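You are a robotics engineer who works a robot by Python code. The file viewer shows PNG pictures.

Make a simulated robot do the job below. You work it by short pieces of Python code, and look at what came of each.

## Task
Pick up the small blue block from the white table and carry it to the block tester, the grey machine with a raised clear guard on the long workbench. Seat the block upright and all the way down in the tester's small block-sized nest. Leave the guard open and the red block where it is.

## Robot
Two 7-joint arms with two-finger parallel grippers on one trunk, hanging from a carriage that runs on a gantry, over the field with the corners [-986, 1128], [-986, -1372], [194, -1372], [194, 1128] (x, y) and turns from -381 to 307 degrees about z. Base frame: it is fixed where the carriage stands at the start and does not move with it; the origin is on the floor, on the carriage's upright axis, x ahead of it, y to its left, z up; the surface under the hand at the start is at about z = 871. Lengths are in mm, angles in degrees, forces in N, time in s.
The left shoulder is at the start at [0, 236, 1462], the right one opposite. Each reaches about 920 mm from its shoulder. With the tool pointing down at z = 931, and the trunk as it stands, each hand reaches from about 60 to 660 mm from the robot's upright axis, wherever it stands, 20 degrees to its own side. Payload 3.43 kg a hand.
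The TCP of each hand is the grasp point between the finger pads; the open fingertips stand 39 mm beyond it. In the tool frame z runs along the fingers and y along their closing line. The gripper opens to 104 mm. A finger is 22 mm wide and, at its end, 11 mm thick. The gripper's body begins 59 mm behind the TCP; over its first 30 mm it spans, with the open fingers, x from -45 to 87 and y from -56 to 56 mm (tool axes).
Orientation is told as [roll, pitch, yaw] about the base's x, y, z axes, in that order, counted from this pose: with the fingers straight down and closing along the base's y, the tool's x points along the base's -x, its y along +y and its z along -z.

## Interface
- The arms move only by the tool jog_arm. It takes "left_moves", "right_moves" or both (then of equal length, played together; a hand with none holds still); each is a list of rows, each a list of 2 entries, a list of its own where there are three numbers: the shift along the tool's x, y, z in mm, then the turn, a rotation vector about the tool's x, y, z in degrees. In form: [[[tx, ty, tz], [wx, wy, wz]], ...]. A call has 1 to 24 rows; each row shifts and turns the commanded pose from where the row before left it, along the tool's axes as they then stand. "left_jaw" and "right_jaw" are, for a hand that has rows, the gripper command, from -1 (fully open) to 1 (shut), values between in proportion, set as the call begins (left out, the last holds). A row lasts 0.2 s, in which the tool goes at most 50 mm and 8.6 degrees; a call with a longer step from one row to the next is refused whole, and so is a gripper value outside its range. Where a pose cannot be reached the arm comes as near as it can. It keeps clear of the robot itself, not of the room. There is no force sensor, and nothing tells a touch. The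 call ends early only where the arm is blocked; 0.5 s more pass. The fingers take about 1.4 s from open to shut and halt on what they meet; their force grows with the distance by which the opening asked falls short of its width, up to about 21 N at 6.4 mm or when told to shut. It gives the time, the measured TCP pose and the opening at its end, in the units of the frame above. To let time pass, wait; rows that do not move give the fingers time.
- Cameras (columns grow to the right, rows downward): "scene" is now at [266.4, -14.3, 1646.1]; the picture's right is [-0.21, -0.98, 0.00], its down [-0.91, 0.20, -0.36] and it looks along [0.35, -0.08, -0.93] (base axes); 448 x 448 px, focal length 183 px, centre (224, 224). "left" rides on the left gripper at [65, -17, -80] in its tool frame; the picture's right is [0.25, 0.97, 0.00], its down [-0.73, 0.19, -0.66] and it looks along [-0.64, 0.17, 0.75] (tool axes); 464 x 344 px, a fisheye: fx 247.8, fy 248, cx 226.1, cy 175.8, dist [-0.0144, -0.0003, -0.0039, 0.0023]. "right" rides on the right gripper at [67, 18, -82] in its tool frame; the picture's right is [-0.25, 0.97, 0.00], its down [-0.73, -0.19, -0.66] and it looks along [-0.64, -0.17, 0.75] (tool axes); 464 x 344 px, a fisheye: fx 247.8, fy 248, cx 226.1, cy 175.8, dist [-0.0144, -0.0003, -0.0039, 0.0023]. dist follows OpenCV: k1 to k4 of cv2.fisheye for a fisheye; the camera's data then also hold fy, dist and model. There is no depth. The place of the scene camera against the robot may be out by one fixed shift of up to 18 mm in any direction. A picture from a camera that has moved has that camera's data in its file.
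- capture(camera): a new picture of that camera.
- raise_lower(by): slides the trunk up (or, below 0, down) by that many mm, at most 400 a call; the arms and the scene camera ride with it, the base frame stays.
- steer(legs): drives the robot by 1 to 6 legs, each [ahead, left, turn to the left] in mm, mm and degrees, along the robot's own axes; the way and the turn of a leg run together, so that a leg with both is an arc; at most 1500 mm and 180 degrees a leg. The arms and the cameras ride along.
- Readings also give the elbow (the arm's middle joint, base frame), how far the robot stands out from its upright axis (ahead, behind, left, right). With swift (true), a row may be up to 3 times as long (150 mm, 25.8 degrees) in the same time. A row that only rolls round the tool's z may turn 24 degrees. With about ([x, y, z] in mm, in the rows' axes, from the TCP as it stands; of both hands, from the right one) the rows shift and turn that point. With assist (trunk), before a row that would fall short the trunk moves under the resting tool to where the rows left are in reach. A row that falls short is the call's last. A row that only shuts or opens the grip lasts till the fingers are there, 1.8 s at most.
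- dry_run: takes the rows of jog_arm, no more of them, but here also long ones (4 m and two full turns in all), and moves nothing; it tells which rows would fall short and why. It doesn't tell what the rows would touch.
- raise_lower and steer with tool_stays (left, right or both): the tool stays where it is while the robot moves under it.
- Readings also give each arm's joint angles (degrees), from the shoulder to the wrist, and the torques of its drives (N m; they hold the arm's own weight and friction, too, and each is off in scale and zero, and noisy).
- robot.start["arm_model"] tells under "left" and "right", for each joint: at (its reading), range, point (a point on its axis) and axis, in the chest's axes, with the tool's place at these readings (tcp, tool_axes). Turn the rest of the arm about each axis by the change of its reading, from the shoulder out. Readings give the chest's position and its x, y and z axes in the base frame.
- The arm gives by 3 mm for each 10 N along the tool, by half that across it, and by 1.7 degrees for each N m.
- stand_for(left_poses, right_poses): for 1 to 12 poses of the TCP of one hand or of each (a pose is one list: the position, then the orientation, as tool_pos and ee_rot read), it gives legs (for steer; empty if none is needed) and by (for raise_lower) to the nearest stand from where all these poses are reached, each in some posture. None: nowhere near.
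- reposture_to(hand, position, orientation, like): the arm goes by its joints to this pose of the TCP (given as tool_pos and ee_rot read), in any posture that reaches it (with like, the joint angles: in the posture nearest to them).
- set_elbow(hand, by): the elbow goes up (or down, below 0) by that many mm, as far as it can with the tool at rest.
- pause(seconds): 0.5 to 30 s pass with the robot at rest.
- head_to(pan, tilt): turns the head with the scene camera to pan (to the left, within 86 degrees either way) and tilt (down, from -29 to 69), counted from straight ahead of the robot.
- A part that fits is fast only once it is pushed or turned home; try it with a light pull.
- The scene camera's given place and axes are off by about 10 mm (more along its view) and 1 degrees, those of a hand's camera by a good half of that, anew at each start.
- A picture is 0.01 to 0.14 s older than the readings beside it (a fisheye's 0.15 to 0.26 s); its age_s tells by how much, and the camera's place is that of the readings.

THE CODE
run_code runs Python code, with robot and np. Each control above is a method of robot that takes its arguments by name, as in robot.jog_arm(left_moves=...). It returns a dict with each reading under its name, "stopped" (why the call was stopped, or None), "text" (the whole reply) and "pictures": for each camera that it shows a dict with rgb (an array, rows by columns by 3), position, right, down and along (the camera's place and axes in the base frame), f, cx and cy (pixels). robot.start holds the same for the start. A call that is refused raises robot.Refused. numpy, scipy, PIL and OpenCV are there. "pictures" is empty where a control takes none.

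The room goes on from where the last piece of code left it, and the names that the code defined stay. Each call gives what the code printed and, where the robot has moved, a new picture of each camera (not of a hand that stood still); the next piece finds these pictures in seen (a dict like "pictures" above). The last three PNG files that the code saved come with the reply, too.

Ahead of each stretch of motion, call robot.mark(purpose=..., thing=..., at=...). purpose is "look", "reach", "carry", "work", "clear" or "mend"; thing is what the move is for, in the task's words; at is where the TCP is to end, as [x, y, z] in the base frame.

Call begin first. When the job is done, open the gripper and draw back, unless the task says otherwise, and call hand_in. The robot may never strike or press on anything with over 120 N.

Request:
begin()

```text
The code runs in /workdir/runs/start0.
t: 0.0
left_tool_pos: [509.7, 203.9, 1147.7]
left_ee_rot: [0.0, 0.1, -0.1]
left_finger_gap: 104.0
left_joint angles: [-3.6, 6.1, 41.0, 70.9, 105.8, 163.9, 109.4]
left_joint torques: [1.59, 16.01, 15.28, 10.02, -0.04, -0.09, 0.08]
left_elbow: [158.6, 224.1, 1220.3]
right_tool_pos: [448.5, -162.1, 1164.5]
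right_ee_rot: [0.0, 0.0, 0.0]
right_finger_gap: 104.3
right_joint angles: [-9.4, -16.5, 68.0, 66.6, 105.8, 163.9, 115.2]
right_joint torques: [-0.28, 13.15, 15.5, 11.44, 0.0, 0.31, 0.15]
right_elbow: [103.9, -218.0, 1234.6]
trunk travel left (down, up): [-475.0, 165.0]
robot x, y, heading: [-4.0, -1.3, -0.0]
stands out: [569.0, 126.0, 311.0, 317.0]
chest position: [0.1, -0.1, 1461.8]
chest axes: [[1.0, 0.0, 0.0], [0.0, 1.0, 0.0], [0.0, 0.0, 1.0]]
head pan, tilt: [-12.1, 68.8]
at 0 s; pictures: scene, right, left
```

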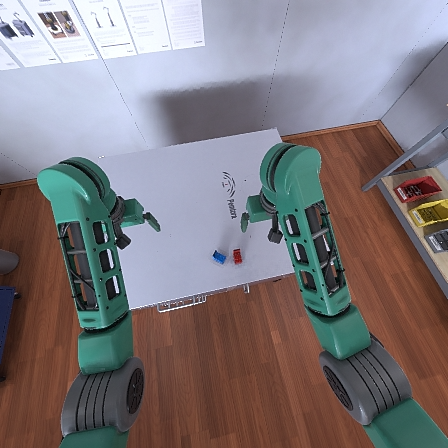

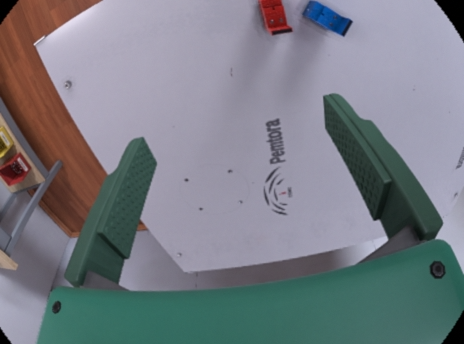

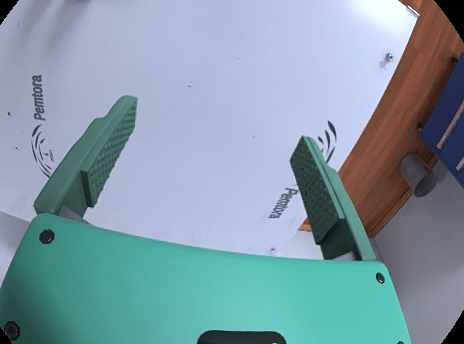

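```python
from PIL import Image
import cv2, os
S=robot.start
for k,v in S.items():
    if k not in('pictures','text'): print(k,v)
for k,p in S['pictures'].items():
    print(k,{a:b for a,b in p.items() if a!='rgb'})
def up(img,name,box=None,s=4):
    if box: img=img[box[1]:box[3],box[0]:box[2]]
    Image.fromarray(cv2.resize(img,None,fx=s,fy=s,interpolation=cv2.INTER_CUBIC)).save(name)
up(S['pictures']['scene']['rgb'],'a.png',(200,235,260,280),14)
up(S['pictures']['right']['rgb'],'b.png',(245,0,365,60),9)
up(S['pictures']['scene']['rgb'],'c.png',None,2.4)
```

```text
stopped None
t 0.0
left_tool_pos [509.7, 203.9, 1147.7]
left_ee_rot [0.0, 0.1, -0.1]
left_finger_gap 104.0
left_joint angles [-3.6, 6.1, 41.0, 70.9, 105.8, 163.9, 109.4]
left_joint torques [1.59, 16.01, 15.28, 10.02, -0.04, -0.09, 0.08]
left_elbow [158.6, 224.1, 1220.3]
right_tool_pos [448.5, -162.1, 1164.5]
right_ee_rot [0.0, 0.0, 0.0]
right_finger_gap 104.3
right_joint angles [-9.4, -16.5, 68.0, 66.6, 105.8, 163.9, 115.2]
right_joint torques [-0.28, 13.15, 15.5, 11.44, 0.0, 0.31, 0.15]
right_elbow [103.9, -218.0, 1234.6]
trunk travel left (down, up) [-475.0, 165.0]
robot x, y, heading [-4.0, -1.3, -0.0]
stands out [569.0, 126.0, 311.0, 317.0]
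chest position [0.1, -0.1, 1461.8]
chest axes [[1.0, 0.0, 0.0], [0.0, 1.0, 0.0], [0.0, 0.0, 1.0]]
head pan, tilt [-12.1, 68.8]
arm_model {'left': {'at': [-3.58, 6.14, 40.96, 70.94, 105.82, 163.86, 109.4], 'range': [[-107.0, 107.0], [-66.0, 124.0], [-26.0, 95.0], [2.0, 147.0], [-164.0, 164.0], [-164.0, 164.0], [-172.0, 172.0]], 'point': [[0.0, 235.9, 102.8], [0.0, 235.9, 0.0], [17.3, 234.8, -160.8], [161.0, 225.8, -243.3], [284.7, 218.1, -219.8], [510.3, 203.9, -99.4], [510.3, 203.9, -169.4]], 'axis': [[0.0, 0.0, 1.0], [-0.0625, -0.998, 0.0], [-0.0625, -0.998, 0.0], [-0.0625, -0.998, 0.0], [-0.8809, 0.0552, -0.4701], [-0.8167, 0.2877, 0.5002], [0.0, 0.0, 1.0]], 'slides': [False, False, False, False, False, False, False], 'tcp': [510.3, 204.0, -313.9], 'tool_axes': [[-1.0, 0.0001, 0.0], [0.0001, 1.0, 0.0], [0.0, 0.0, -1.0]]}, 'right': {'at': [-9.38, -16.48, 67.96, 66.58, 105.83, 163.86, 115.2], 'range': [[-107.0, 107.0], [-66.0, 124.0], [-26.0, 95.0], [2.0, 147.0], [-164.0, 164.0], [-164.0, 164.0], [-172.0, 172.0]], 'point': [[0.0, -235.9, 102.8], [0.0, -235.9, 0.0], [-45.3, -243.4, -155.0], [102.6, -219.0, -226.4], [224.9, -198.8, -202.8], [447.9, -161.9, -82.4], [447.9, -161.9, -152.4]], 'axis': [[0.0, 0.0, -1.0], [0.1629, -0.9866, 0.0], [0.1629, -0.9866, 0.0], [0.1629, -0.9866, 0.0], [0.8707, 0.1438, 0.4703], [0.7836, 0.3688, -0.5], [0.0002, 0.0001, -1.0]], 'slides': [False, False, False, False, False, False, False], 'tcp': [448.0, -161.9, -296.9], 'tool_axes': [[-1.0, 0.0001, -0.0002], [0.0001, 1.0, 0.0001], [0.0002, 0.0001, -1.0]]}}
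scene {'position': array([ 266.4,  -14.3, 1646.1]), 'right': array([-0.2096, -0.9778,  0.    ]), 'down': array([-0.9113,  0.1953, -0.3624]), 'along': array([ 0.3543, -0.0759, -0.932 ]), 'f': 182.8, 'cx': 224.0, 'cy': 224.0, 'age_s': 0.025}
right {'position': array([ 380.2, -143.6, 1246.1]), 'right': array([2.523e-01, 9.677e-01, 4.000e-04]), 'down': array([ 0.7289, -0.1903,  0.6577]), 'along': array([ 0.6364, -0.1656, -0.7533]), 'f': 247.8, 'cx': 226.1, 'cy': 175.8, 'fy': 248.0, 'dist': array([-0.0144, -0.0003, -0.0039,  0.0023]), 'model': 'fisheye', 'age_s': 0.198}
left {'position': array([ 444.7,  186.3, 1228.3]), 'right': array([-2.521e-01,  9.677e-01,  5.000e-04]), 'down': array([0.7297, 0.1897, 0.6569]), 'along': array([ 0.6357,  0.166 , -0.7539]), 'f': 247.8, 'cx': 226.1, 'cy': 175.8, 'fy': 248.0, 'dist': array([-0.0144, -0.0003, -0.0039,  0.0023]), 'model': 'fisheye', 'age_s': 0.186}
at 0 s; pictures: a.png, b.png, c.png
```

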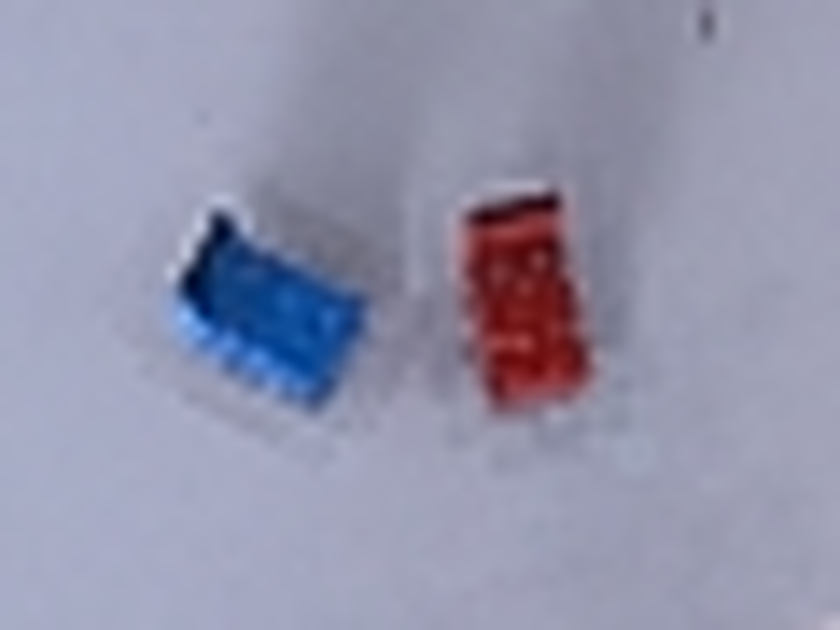

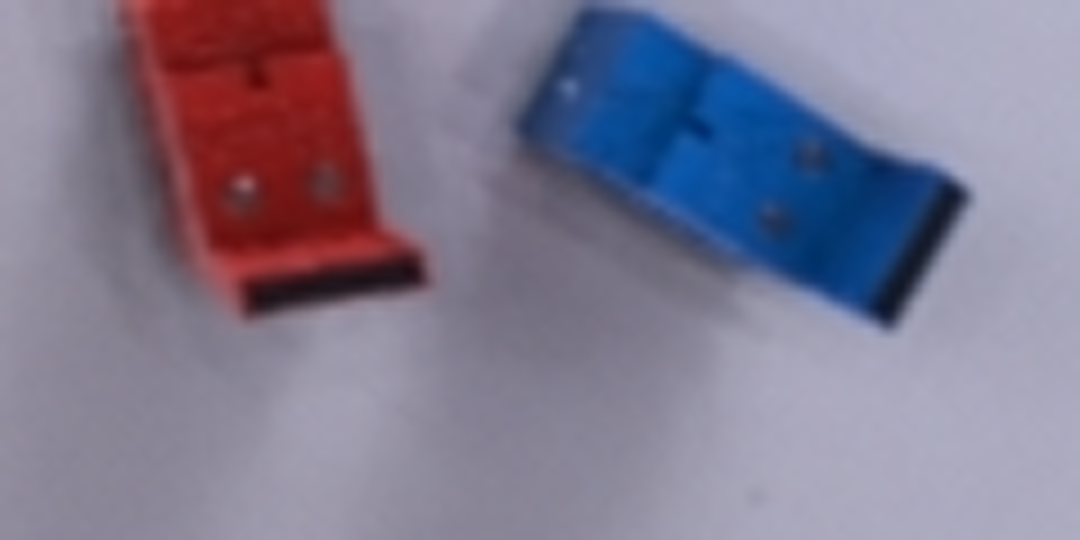

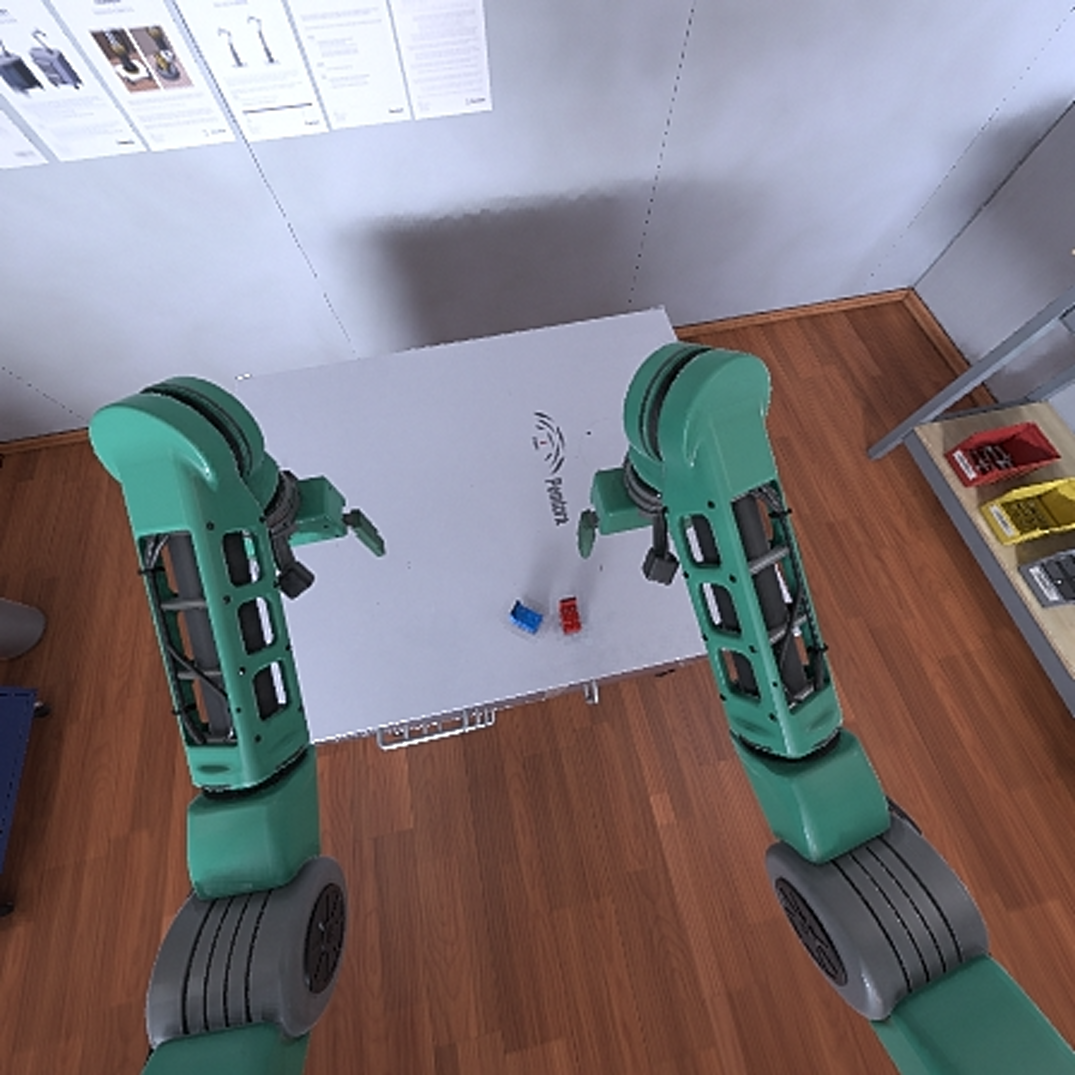

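```python
from scipy.spatial.transform import Rotation as Rot
def ray(p,u,v):
    if p.get('model')=='fisheye':
        K=np.array([[p['f'],0,p['cx']],[0,p['fy'],p['cy']],[0,0,1.]])
        x,y=cv2.fisheye.undistortPoints(np.array([[[u,v]]],float),K,np.array(p['dist'],float))[0,0]
    else:
        x=(u-p['cx'])/p['f']; y=(v-p['cy'])/p['f']
    d=x*np.array(p['right'])+y*np.array(p['down'])+np.array(p['along'])
    return d/np.linalg.norm(d)
def onz(p,u,v,z):
    d=ray(p,u,v); o=np.array(p['position']); return o+d*(z-o[2])/d[2]
def proj(p,P):
    P=np.atleast_2d(np.array(P,float))-np.array(p['position'])
    c=np.stack([P@np.array(p['right']),P@np.array(p['down']),P@np.array(p['along'])],1)
    if p.get('model')=='fisheye':
        r=np.hypot(c[:,0],c[:,1]); th=np.arctan2(r,c[:,2]); k=p['dist']
        td=th*(1+k[0]*th**2+k[1]*th**4+k[2]*th**6+k[3]*th**8)
        s=td/np.maximum(r,1e-9)
        return np.stack([p['cx']+p['f']*s*c[:,0],p['cy']+p['fy']*s*c[:,1]],1)
    return np.stack([p['cx']+p['f']*c[:,0]/c[:,2],p['cy']+p['f']*c[:,1]/c[:,2]],1)
def tri(obs):
    A=np.zeros((3,3));b=np.zeros(3)
    for p,u,v in obs:
        d=ray(p,u,v);M=np.eye(3)-np.outer(d,d);A+=M;b+=M@np.array(p['position'])
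    X=np.linalg.solve(A,b)
    return X,[np.round(proj(p,X)[0]-[u,v],1) for p,u,v in obs]
np.set_printoptions(precision=2,suppress=True)
P0=S['pictures']
print(onz(P0['scene'],219,257,885),onz(P0['scene'],237.5,256.5,885))
print(onz(P0['right'],327,18,885))
robot.mark(purpose='look',thing='block tester',at=S['right_tool_pos'])
r=robot.head_to(pan=-80,tilt=30)
print(r['text'])
H1=robot.capture(camera='scene')['pictures']['scene']
up(H1['rgb'],'a.png',None,2.4)
```

```text
[415.6  -24.91 885.  ] [ 401.45 -100.91  885.  ]
[430.92  -6.87 885.  ]
t: 1.8
left_tool_pos: [509.7, 203.9, 1147.7]
left_ee_rot: [0.0, 0.1, -0.1]
left_finger_gap: 104.0
left_joint angles: [-3.6, 6.1, 41.0, 70.9, 105.8, 163.9, 109.4]
left_joint torques: [1.48, 16.05, 15.31, 9.99, -0.04, -0.12, 0.08]
left_elbow: [158.6, 224.1, 1220.3]
right_tool_pos: [448.5, -162.1, 1164.5]
right_ee_rot: [0.0, 0.0, 0.0]
right_finger_gap: 104.3
right_joint angles: [-9.4, -16.5, 68.0, 66.6, 105.8, 163.9, 115.2]
right_joint torques: [-0.2, 13.03, 15.43, 11.58, 0.01, 0.28, 0.12]
right_elbow: [103.9, -218.0, 1234.6]
trunk travel left (down, up): [-475.0, 165.0]
robot x, y, heading: [-4.0, -1.3, -0.0]
stands out: [569.0, 126.0, 311.0, 317.0]
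chest position: [0.1, -0.1, 1461.8]
chest axes: [[1.0, 0.0, 0.0], [0.0, 1.0, 0.0], [0.0, 0.0, 1.0]]
head pan, tilt: [-79.9, 30.1]
at 2 s; pictures: scene, a.png
```

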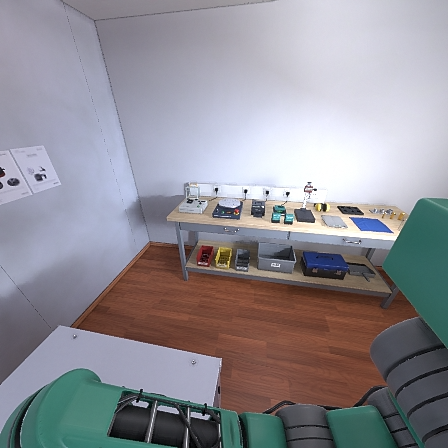

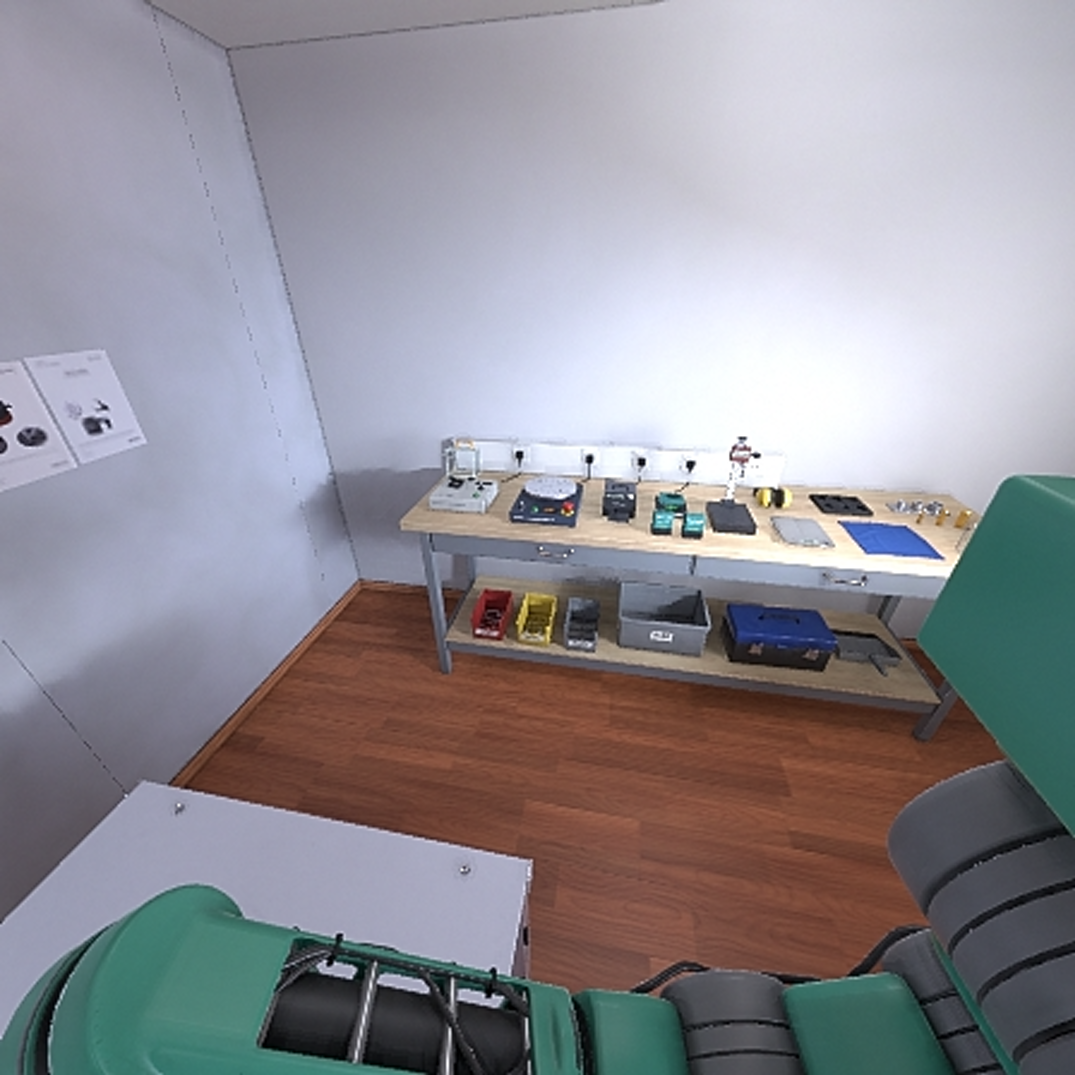

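```python
print({a:b for a,b in H1.items() if a!='rgb'})
ims=[robot.capture(camera='scene')['pictures']['scene']['rgb'].astype(float) for i in range(8)]
H1m=np.mean(ims,0).astype(np.uint8)
up(H1m,'a.png',(165,175,225,230),16)
for n,(u,v) in dict(legL=(446/2.4,672/2.4),legR=(918/2.4,739/2.4),corner=(360/2.4,586/2.4)).items(): print(n,onz(H1,u,v,0))
for z in (800,850,900,950):
    print(z,onz(H1,400/2.4,522/2.4,z),onz(H1,950/2.4,566/2.4,z),onz(H1,463/2.4,490/2.4,z+60))
```

```text
{'position': array([ 220.9, -117.2, 1711.7]), 'right': array([-0.98, -0.18,  0.  ]), 'down': array([-0.09,  0.49, -0.87]), 'along': array([ 0.15, -0.85, -0.5 ]), 'f': 182.8, 'cx': 224.0, 'cy': 224.0, 'age_s': 0.049}
legL [  958.68 -1600.5      0.  ]
legR [-1193.15 -1598.06     0.  ]
corner [ 1771.35 -2201.01     0.  ]
800 [ 1119.18 -1695.31   800.  ] [-1054.15 -1728.11   800.  ] [  907.92 -1947.7    860.  ]
850 [ 1069.91 -1608.76   850.  ] [ -984.22 -1639.77   850.  ] [  867.59 -1840.24   910.  ]
900 [ 1020.65 -1522.21   900.  ] [ -914.3  -1551.42   900.  ] [  827.26 -1732.78   960.  ]
950 [  971.39 -1435.66   950.  ] [ -844.37 -1463.07   950.  ] [  786.92 -1625.32  1010.  ]
at 2 s; pictures: a.png
```

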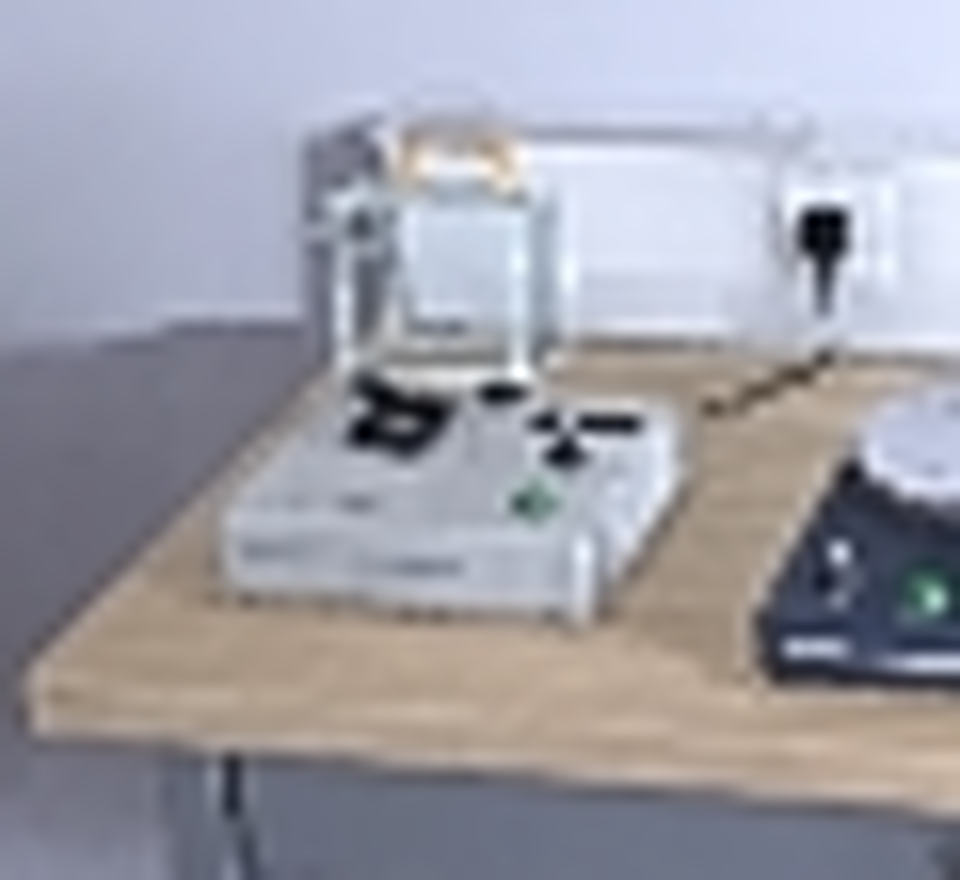

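```python
def cap(cam,n=6):
    ps=[robot.capture(camera=cam)['pictures'][cam] for i in range(n)]
    p=dict(ps[-1]); p['rgb']=np.mean([q['rgb'].astype(float) for q in ps],0).round().astype(np.uint8); return p
R0=cap('right',8)
up(R0['rgb'],'a.png',(295,0,360,45),16)
for n,(u,v) in dict(a=(245+585/9,8/9),b=(245+518/9,130/9),c=(245+890/9,328/9),d=(245+972/9,192/9),e=(245+800/9,282/9)).items():
    print(n,[onz(R0,u,v,z) for z in (871,885,900)])
for n,(u,v) in dict(a=(200+320/14,235+410/14),b=(200+368/14,235+300/14),c=(200+222/14,235+205/14),d=(200+178/14,235+295/14)).items():
    print(n,[onz(P0['scene'],u,v,z) for z in (871,885,900)])
for yaw in (-150,-120,-90,-60,-30,0,30,60,90):
    try:
        print(yaw,robot.stand_for(right_poses=[[860,-1780,950,0,0,yaw],[860,-1780,1050,0,0,yaw]])['text'].replace('\n',' '))
        print(yaw,'L',robot.stand_for(left_poses=[[860,-1780,950,0,0,yaw],[860,-1780,1050,0,0,yaw]])['text'].replace('\n',' '))
    except Exception as e: print(e)
```

```text
a [array([403.34, -24.22, 871.  ]), array([402.47, -28.68, 885.  ]), array([401.55, -33.45, 900.  ])]
b [array([423.47, -39.62, 871.  ]), array([421.86, -43.51, 885.  ]), array([420.13, -47.66, 900.  ])]
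c [array([465.3 ,  23.57, 871.  ]), array([462.12,  17.33, 885.  ]), array([458.72,  10.64, 900.  ])]
d [array([440.92,  42.83, 871.  ]), array([438.65,  35.87, 885.  ]), array([436.23,  28.41, 900.  ])]
e [array([455.48,   7.03, 871.  ]), array([452.67,   1.41, 885.  ]), array([449.66,  -4.62, 900.  ])]
a [array([384.96, -34.79, 871.  ]), array([382.82, -34.42, 885.  ]), array([380.52, -34.02, 900.  ])]
b [array([414.23, -55.91, 871.  ]), array([411.56, -55.16, 885.  ]), array([408.7 , -54.35, 900.  ])]
c [array([452.36, -18.2 , 871.  ]), array([449.  , -18.13, 885.  ]), array([445.4 , -18.06, 900.  ])]
d [array([427.84,   0.28, 871.  ]), array([424.92,   0.02, 885.  ]), array([421.8 ,  -0.26, 900.  ])]
-150 legs: [[191.2, -1200.0, 0.0], [0.0, 0.0, 60.0]] by: -200.0
-150 L legs: None by: None
-120 legs: [[191.2, -1200.0, 0.0], [0.0, 0.0, 60.0]] by: -200.0
-120 L legs: None by: None
-90 legs: [[191.2, -1200.0, 0.0], [0.0, 0.0, 60.0]] by: -200.0
-90 L legs: None by: None
-60 legs: [[191.2, -1200.0, 0.0], [0.0, 0.0, 60.0]] by: -200.0
-60 L legs: None by: None
-30 legs: [[191.2, -1200.0, 0.0], [0.0, 0.0, 60.0]] by: -200.0
-30 L legs: None by: None
0 legs: [[191.2, -1200.0, 0.0], [0.0, 0.0, 60.0]] by: -200.0
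0 L legs: None by: None
30 legs: [[191.2, -1200.0, 0.0], [0.0, 0.0, 60.0]] by: -200.0
30 L legs: None by: None
60 legs: [[191.2, -1200.0, 0.0], [0.0, 0.0, 60.0]] by: -200.0
60 L legs: None by: None
90 legs: [[191.2, -1200.0, 0.0], [0.0, 0.0, 60.0]] by: -200.0
90 L legs: None by: None
at 2 s; pictures: scene, a.png
```

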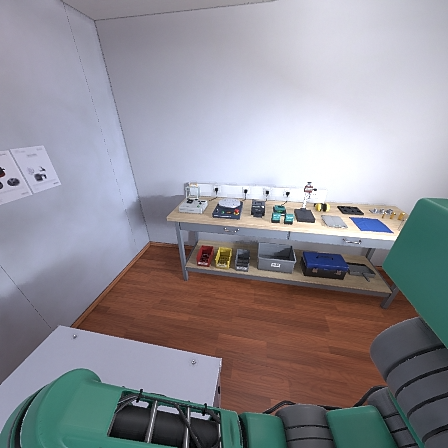

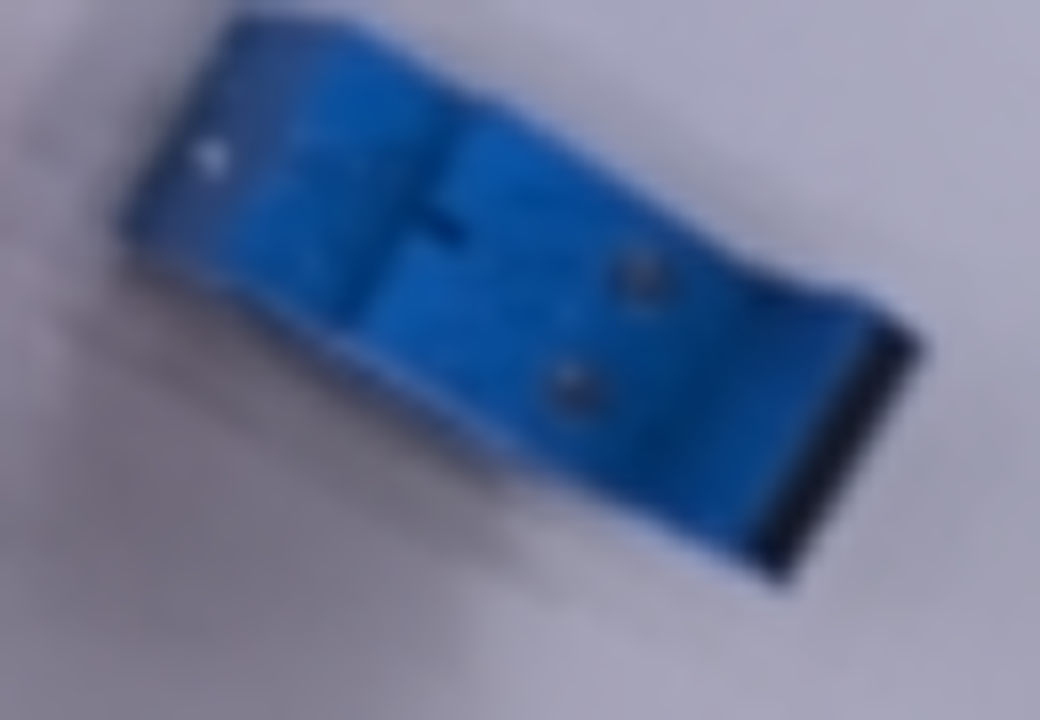

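```python
from scipy.optimize import least_squares
RB=np.diag([-1.,1,-1])
def Rof(rpy): return Rot.from_euler('xyz',rpy,degrees=True).as_matrix()@RB
def rpyof(R): return Rot.from_matrix(R@RB.T).as_euler('xyz',degrees=True)
AM=S['arm_model']
def fk(hand,q):
    m=AM[hand]; R=np.eye(3); t=np.zeros(3); pts=[]
    for i in range(7):
        a=np.array(m['axis'][i]); a=a/np.linalg.norm(a); p=np.array(m['point'][i])
        pts.append(R@p+t)
        Ri=Rot.from_rotvec(a*np.radians(q[i]-m['at'][i])).as_matrix()
        t=R@(p-Ri@p)+t; R=R@Ri
    return R@np.array(m['tcp'])+t, R@np.array(m['tool_axes']).T, pts
def ik(hand,pos,rpy,stand,q0):
    x,y,h,z=stand; Rh=Rot.from_euler('z',h,degrees=True).as_matrix()
    p=Rh.T@(np.array(pos)-[x,y,z]); Rt=Rh.T@Rof(rpy)
    lo,hi=np.array(AM[hand]['range']).T
    def f(q):
        a,b,_=fk(hand,q); return np.r_[a-p,300*Rot.from_matrix(b@Rt.T).as_rotvec(),0.005*(q-q0)]
    s=least_squares(f,np.clip(q0,lo+1,hi-1),bounds=(lo,hi),max_nfev=60)
    return s.x,np.linalg.norm(s.fun[:6])
for z in (930,945,960):
    print(z,onz(H1,165+402/16,175+425/16,z),onz(H1,165+225/16,175+515/16,z),onz(H1,165+590/16,175+535/16,z),onz(H1,165+675/16,175+405/16,z))
print(onz(H1,165+225/16,175+598/16,872),onz(H1,165+590/16,175+620/16,872))
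for hand,hs in (('right',(0,20,40,60)),('left',(-60,-80,-100,-120))):
    for h in hs:
        for zc in (1462,1300):
            q,e=ik(hand,[860,-1790,1000],[0,0,-90],(190,-1365,h,zc),np.array(AM[hand]['at']))
            print(hand,h,zc,q.round(),round(e,1))
```

```text
930 [  903.35 -1858.29   930.  ] [  965.69 -1700.55   930.  ] [  729.7  -1712.46   930.  ] [  730.36 -1924.41   930.  ]
945 [  890.26 -1824.88   945.  ] [  951.4  -1670.16   945.  ] [  719.94 -1681.85   945.  ] [  720.58 -1889.73   945.  ]
960 [  877.16 -1791.47   960.  ] [  937.1  -1639.78   960.  ] [  710.17 -1651.24   960.  ] [  710.81 -1855.05   960.  ]
[  972.23 -1698.09   872.  ] [  732.36 -1709.05   872.  ]
right 0 1462 [ 18.  49. -13.  70. 108. 161. 172.] 176.2
right 0 1300 [ 17.  60. -13.  67. 105. 164. 172.] 90.6
right 20 1462 [ 41.  42. -13.  78. 110. 159. 172.] 125.9
right 20 1300 [ 40.  52. -13.  77. 105. 164. 172.] 33.8
right 40 1462 [ 67.  36. -13.  84. 116. 153. 172.] 89.3
right 40 1300 [ 65.  30.  15.  72. 107. 162. 172.] 0.0
right 60 1462 [ 95.  34. -13.  84. 124. 144. 172.] 64.4
right 60 1300 [ 93.  17.  39.  60. 113. 156. 170.] 0.0
left -60 1462 [ 11.  70. -13.  19. 155.  85. 115.] 42.3
left -60 1300 [ 11.  83. -13.  19. 146. 106. 106.] 11.6
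left -80 1462 [ 33.  46.   6.  34. 147. 104. 104.] 0.0
left -80 1300 [ 33.  42.  21.  44. 128. 137.  85.] 0.0
left -100 1462 [ 59.  24.  19.  51. 141. 116.  93.] 0.0
left -100 1300 [ 59.  23.  36.  54. 119. 149.  70.] 0.0
left -120 1462 [ 87.  17.  23.  57. 139. 119.  83.] 0.0
left -120 1300 [ 87.  15.  44.  55. 116. 152.  60.] 0.0
at 2 s; pictures: none, as the robot has not moved
```

```python
sc=P0['scene']
print('scratch',onz(sc,200+707/14-.5,235+22/14-.5,871),onz(R0,231.5,72.5,871))
up(R0['rgb'],'a.png',(160,0,360,130),6)
up(sc['rgb'],'b.png',(190,160,290,290),9)
L0=cap('left',6)
up(L0['rgb'],'c.png',(0,0,200,130),6)
for hand,hs in (('right',(40,56)),('left',(-80,-95,-110,-124))):
    for h in hs:
        for zc in (1462,1380,1300):
          for zt in (980,1100):
            q,e=ik(hand,[900,-1850,zt],[0,0,-90],(190,-1365,h,zc),np.array(AM[hand]['at']))
            print(hand,h,zc,zt,q.round(),round(e,1))
print(onz(H1,731/2.4,515/2.4,872),onz(H1,731/2.4,500/2.4,872))
```

```text
scratch [ 480.71 -178.15  871.  ] [ 494.61 -164.68  871.  ]
right 40 1462 980 [ 72.  43. -13.  71. 127. 140. 172.] 124.0
right 40 1462 1100 [ 69.  49. -13.  74. 116. 153. 172.] 58.4
right 40 1380 980 [ 70.  47. -13.  74. 118. 150. 172.] 79.0
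right 40 1380 1100 [ 69.  56. -13.  72. 112. 157. 172.] 16.3
right 40 1300 980 [ 69.  53. -13.  74. 113. 155. 172.] 36.3
right 40 1300 1100 [ 69.  47.  26.  44. 110. 160. 171.] 0.0
right 56 1462 980 [ 94.  42. -13.  70. 132. 134. 172.] 101.2
right 56 1462 1100 [ 91.  48. -13.  74. 120. 147. 172.] 38.5
right 56 1380 980 [ 92.  46. -13.  74. 123. 144. 172.] 58.4
right 56 1380 1100 [ 90.  47.   3.  64. 116. 152. 172.] 0.0
right 56 1300 980 [ 91.  51. -13.  74. 118. 150. 172.] 16.9
right 56 1300 1100 [ 90.  42.  32.  44. 106. 164. 161.] 0.0
left -80 1462 980 [ 32.  69. -13.  19. 156.  83. 114.] 44.3
left -80 1462 1100 [ 32.  78. -13.  19. 150.  99. 108.] 16.0
left -80 1380 980 [ 32.  75. -13.  19. 152.  94. 110.] 23.2
left -80 1380 1100 [ 32.  85. -13.  19. 145. 109. 103.] 6.0
left -80 1300 980 [ 32.  81. -13.  19. 147. 104. 105.] 9.9
left -80 1300 1100 [ 32.  91. -13.  19. 140. 119.  97.] 3.7
left -95 1462 980 [ 51.  68. -13.  19. 155.  86. 109.] 8.4
left -95 1462 1100 [ 51.  52.   9.  35. 140. 118.  95.] 0.0
left -95 1380 980 [ 51.  54.   5.  32. 145. 110.  99.] 0.0
left -95 1380 1100 [ 51.  52.  15.  38. 131. 133.  85.] 0.0
left -95 1300 980 [ 51.  51.  13.  37. 136. 126.  90.] 0.0
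left -95 1300 1100 [ 51.  56.  20.  36. 121. 146.  76.] 0.0
left -110 1462 980 [ 70.  46.   4.  33. 149. 100.  99.] 0.0
left -110 1462 1100 [ 70.  39.  18.  44. 135. 126.  85.] 0.0
left -110 1380 980 [ 70.  39.  15.  42. 140. 119.  89.] 0.0
left -110 1380 1100 [ 70.  40.  25.  45. 125. 142.  74.] 0.0
left -110 1300 980 [ 70.  39.  22.  45. 130. 134.  80.] 0.0
left -110 1300 1100 [ 70.  44.  35.  37. 114. 155.  64.] 0.0
left -124 1462 980 [ 90.  41.   8.  37. 148. 103.  92.] 0.0
left -124 1462 1100 [ 90.  35.  21.  46. 134. 128.  79.] 0.0
left -124 1380 980 [ 90.  36.  17.  45. 139. 121.  83.] 0.0
left -124 1380 1100 [ 90.  36.  29.  46. 123. 144.  68.] 0.0
left -124 1300 980 [ 90.  36.  25.  47. 129. 136.  73.] 0.0
left -124 1300 1100 [ 90.  40.  40.  36. 113. 156.  57.] 0.0
[ -289.78 -1872.25   872.  ] [ -319.24 -2026.98   872.  ]
at 2 s; pictures: a.png, b.png, c.png
```

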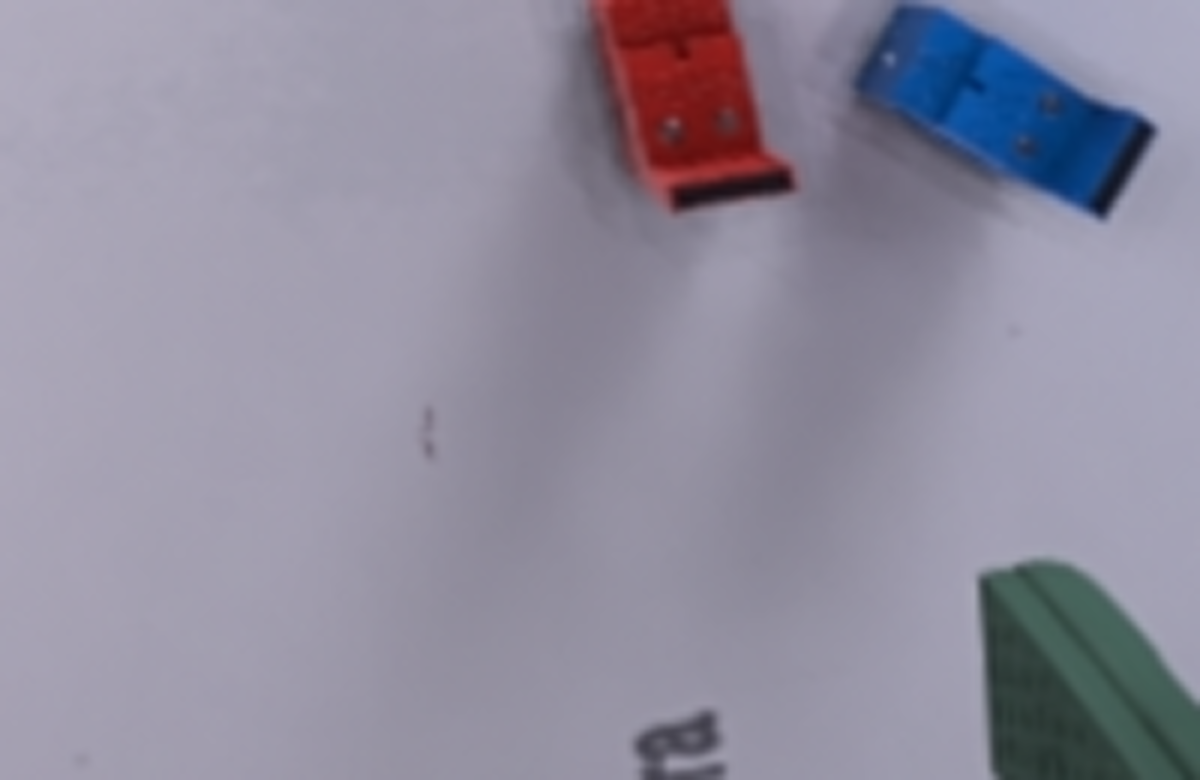

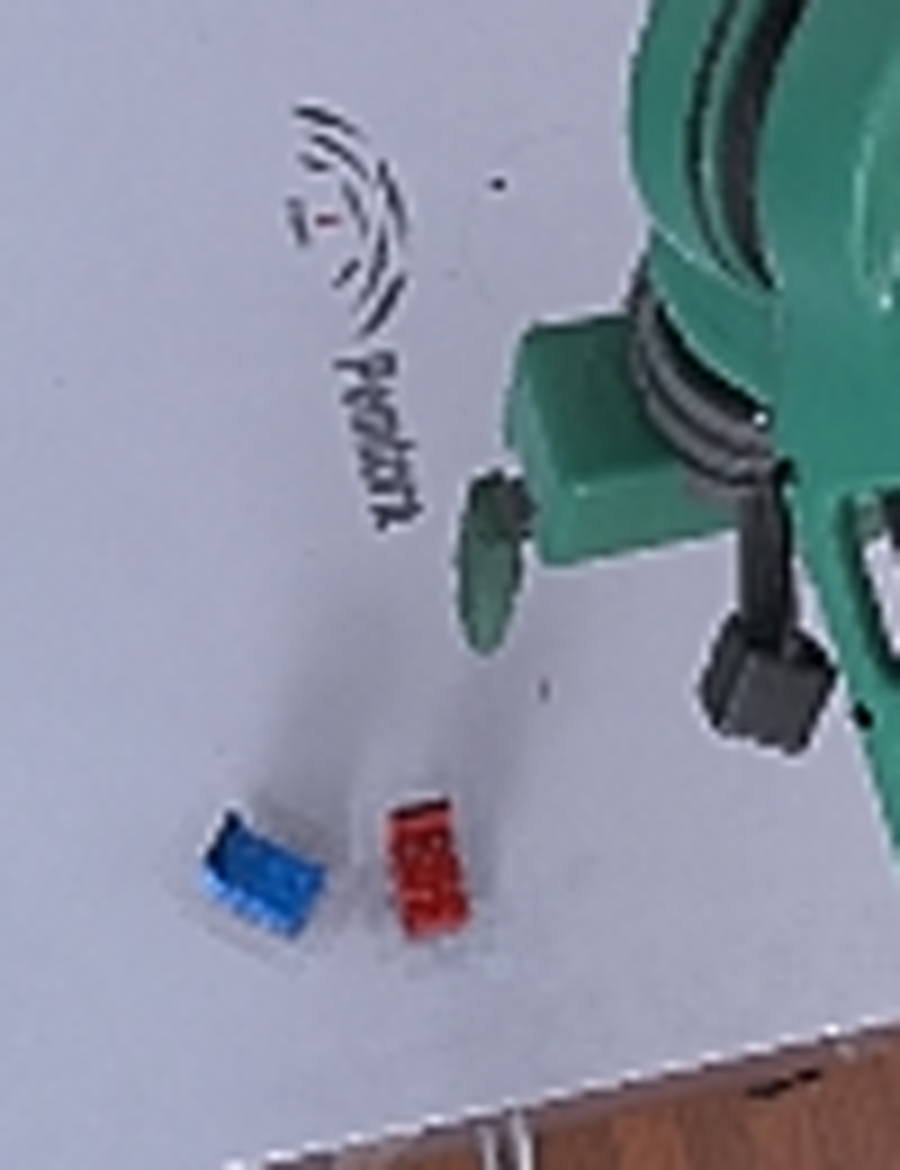

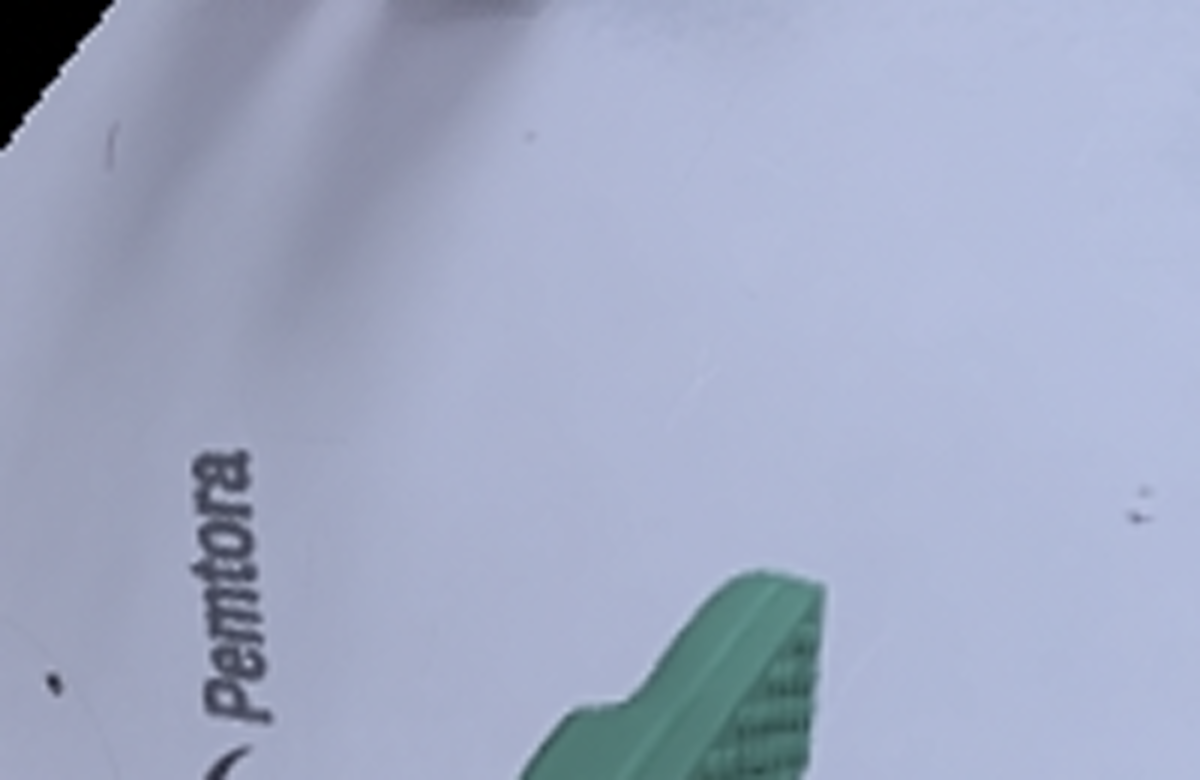

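```python
for st in ((0,0,0),(0,-250,0),(0,-320,0),(0,-380,0),(0,-350,-20),(-50,-320,-30),(50,-330,0)):
    for zt in (925,1020):
        for yaw in (52.5,-127.5):
            q,e=ik('left',[425,-12,zt],[0,0,yaw],(*st,1462),np.array(AM['left']['at']))
            print(st,zt,yaw,q.round(),round(e,1))
```

```text
(0, 0, 0) 925 52.5 [-25.  24. -13.  94. 106. 164. 172.] 138.3
(0, 0, 0) 925 -127.5 [-30.   3.  25.  63. 144. 110.  47.] 0.0
(0, 0, 0) 1020 52.5 [-26.  24. -13. 100. 105. 164. 172.] 89.2
(0, 0, 0) 1020 -127.5 [-30.  -1.  35.  69. 133. 129.  36.] 0.0
(0, -250, 0) 925 52.5 [  4.  11. -13. 102. 131. 135. 172.] 61.4
(0, -250, 0) 925 -127.5 [  0. -13.  30.  75. 143. 113.  15.] 0.0
(0, -250, 0) 1020 52.5 [  1.  11. -13. 113. 121. 147. 172.] 9.6
(0, -250, 0) 1020 -127.5 [  0. -18.  43.  80. 132. 132.   4.] 0.0
(0, -320, 0) 925 52.5 [ 12.  11. -13. 100. 137. 126. 172.] 34.9
(0, -320, 0) 925 -127.5 [ 10. -12.  31.  74. 143. 113.   6.] 0.0
(0, -320, 0) 1020 52.5 [ 10.  -8.  24.  91. 128. 137. 171.] 0.0
(0, -320, 0) 1020 -127.5 [ 10. -17.  43.  78. 132. 131.  -5.] 0.0
(0, -380, 0) 925 52.5 [ 18.  12. -13.  97. 140. 120. 172.] 12.3
(0, -380, 0) 925 -127.5 [ 17.  -9.  30.  71. 143. 112.  -1.] 0.0
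(0, -380, 0) 1020 52.5 [ 17.  -5.  25.  88. 129. 136. 164.] 0.0
(0, -380, 0) 1020 -127.5 [ 17. -15.  44.  75. 133. 130. -12.] 0.0
(0, -350, -20) 925 52.5 [ 39.  -2. -13. 112. 139. 120. 172.] 4.7
(0, -350, -20) 925 -127.5 [ 39. -26.  32.  86. 143. 113.  -3.] 0.0
(0, -350, -20) 1020 52.5 [ 39. -20.  25. 104. 127. 139. 161.] 0.0
(0, -350, -20) 1020 -127.5 [ 39. -32.  45.  91. 132. 132. -15.] 0.0
(-50, -320, -30) 925 52.5 [ 47.  -0. -13. 111. 139. 122. 172.] 11.9
(-50, -320, -30) 925 -127.5 [ 46. -24.  32.  85. 143. 113.  -1.] 0.0
(-50, -320, -30) 1020 52.5 [ 46. -16.  20. 105. 126. 140. 162.] 0.0
(-50, -320, -30) 1020 -127.5 [ 46. -30.  45.  89. 132. 132. -12.] 0.0
(50, -330, 0) 925 52.5 [ 14.   2. -13. 109. 137. 125. 172.] 23.5
(50, -330, 0) 925 -127.5 [ 12. -22.  32.  83. 143. 113.   3.] 0.0
(50, -330, 0) 1020 52.5 [ 12. -16.  24. 100. 127. 139. 167.] 0.0
(50, -330, 0) 1020 -127.5 [ 12. -27.  45.  87. 132. 132.  -8.] 0.0
at 2 s; pictures: none, as the robot has not moved
```

```python
last=None
def pose(r,hand='left'): return np.array(r[hand+'_tool_pos'],float),Rof(r[hand+'_ee_rot'])
def rows_path(p0,R0_,way,step=45,ang=8.0,ease=True):
    """way: list of (pos,R); straight pieces, cut into rows"""
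    rows=[];p=p0.copy();R=R0_.copy()
    for (p1,R1,*o) in way:
        st=o[0] if o else step
        p1=np.array(p1,float); w=Rot.from_matrix(R1@R.T).as_rotvec()
        n=int(max(1,np.ceil(np.linalg.norm(p1-p)/st),np.ceil(np.degrees(np.linalg.norm(w))/ang)))
        pa,Ra=p.copy(),R.copy()
        for i in range(1,n+1):
            pn=pa+(p1-pa)*i/n; Rn=Rot.from_rotvec(w*i/n).as_matrix()@Ra
            rows.append([(R.T@(pn-p)).round(3).tolist(),np.degrees(Rot.from_matrix(R.T@Rn).as_rotvec()).round(4).tolist()])
            p,R=pn,Rn
    return rows
def jaw(mm): return float(np.clip(1-2*mm/104,-1,1))
def brief(r):
    for k in ('stopped','t','left_tool_pos','left_ee_rot','left_finger_gap','left_joint angles','left_joint torques','right_tool_pos','robot x, y, heading','chest position','head pan, tilt'): print(k,r.get(k))
robot.mark(purpose='reach',thing='blue block',at=[425,-12,930])
robot.head_to(pan=25,tilt=66)
r=robot.steer(legs=[[0,-215,0]])
brief(r)
p,R=pose(r)
rows=rows_path(p,R,[([424,-12,1030],Rof([0,0,-127.5]))],ang=8.5)
d=robot.dry_run(left_moves=rows); print(len(rows),d['text'])
```

```text
stopped None
t 5.9
left_tool_pos [510.6, -8.1, 1148.5]
left_ee_rot [0.0, 0.1, -0.1]
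left_finger_gap 104.0
left_joint angles [-3.6, 6.1, 41.0, 70.9, 105.8, 163.9, 109.4]
left_joint torques [1.53, 16.15, 15.12, 10.27, -0.09, -0.12, 0.1]
right_tool_pos [448.1, -374.9, 1164.3]
robot x, y, heading [-0.6, -214.7, -0.1]
chest position [-0.6, -213.5, 1461.3]
head pan, tilt [25.0, 66.0]
15 every row is in reach
at 6 s; pictures: scene, right, left
```

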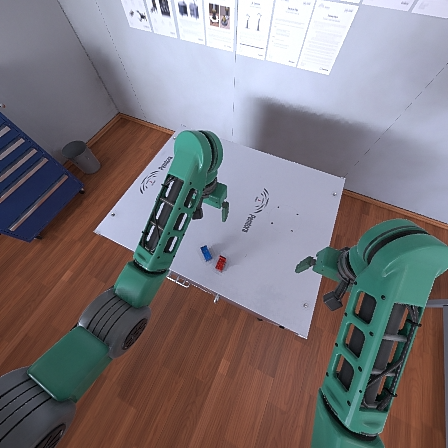

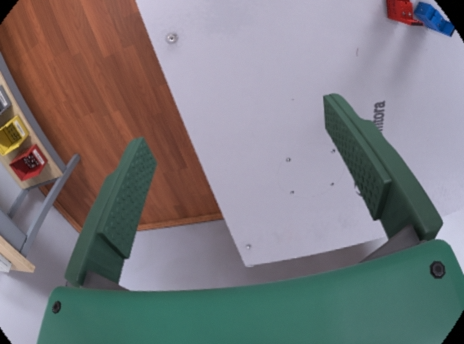

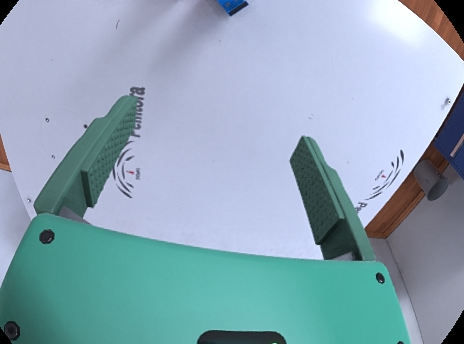

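```python
R1=cap('right',8);L1=cap('left',8);S1=cap('scene',6)
up(R1['rgb'],'a.png',(380,0,464,50),13)
up(L1['rgb'],'b.png',(205,0,265,30),16)
up(S1['rgb'],'c.png',(190,238,235,278),20)
```

```text
at 6 s; pictures: a.png, b.png, c.png
```

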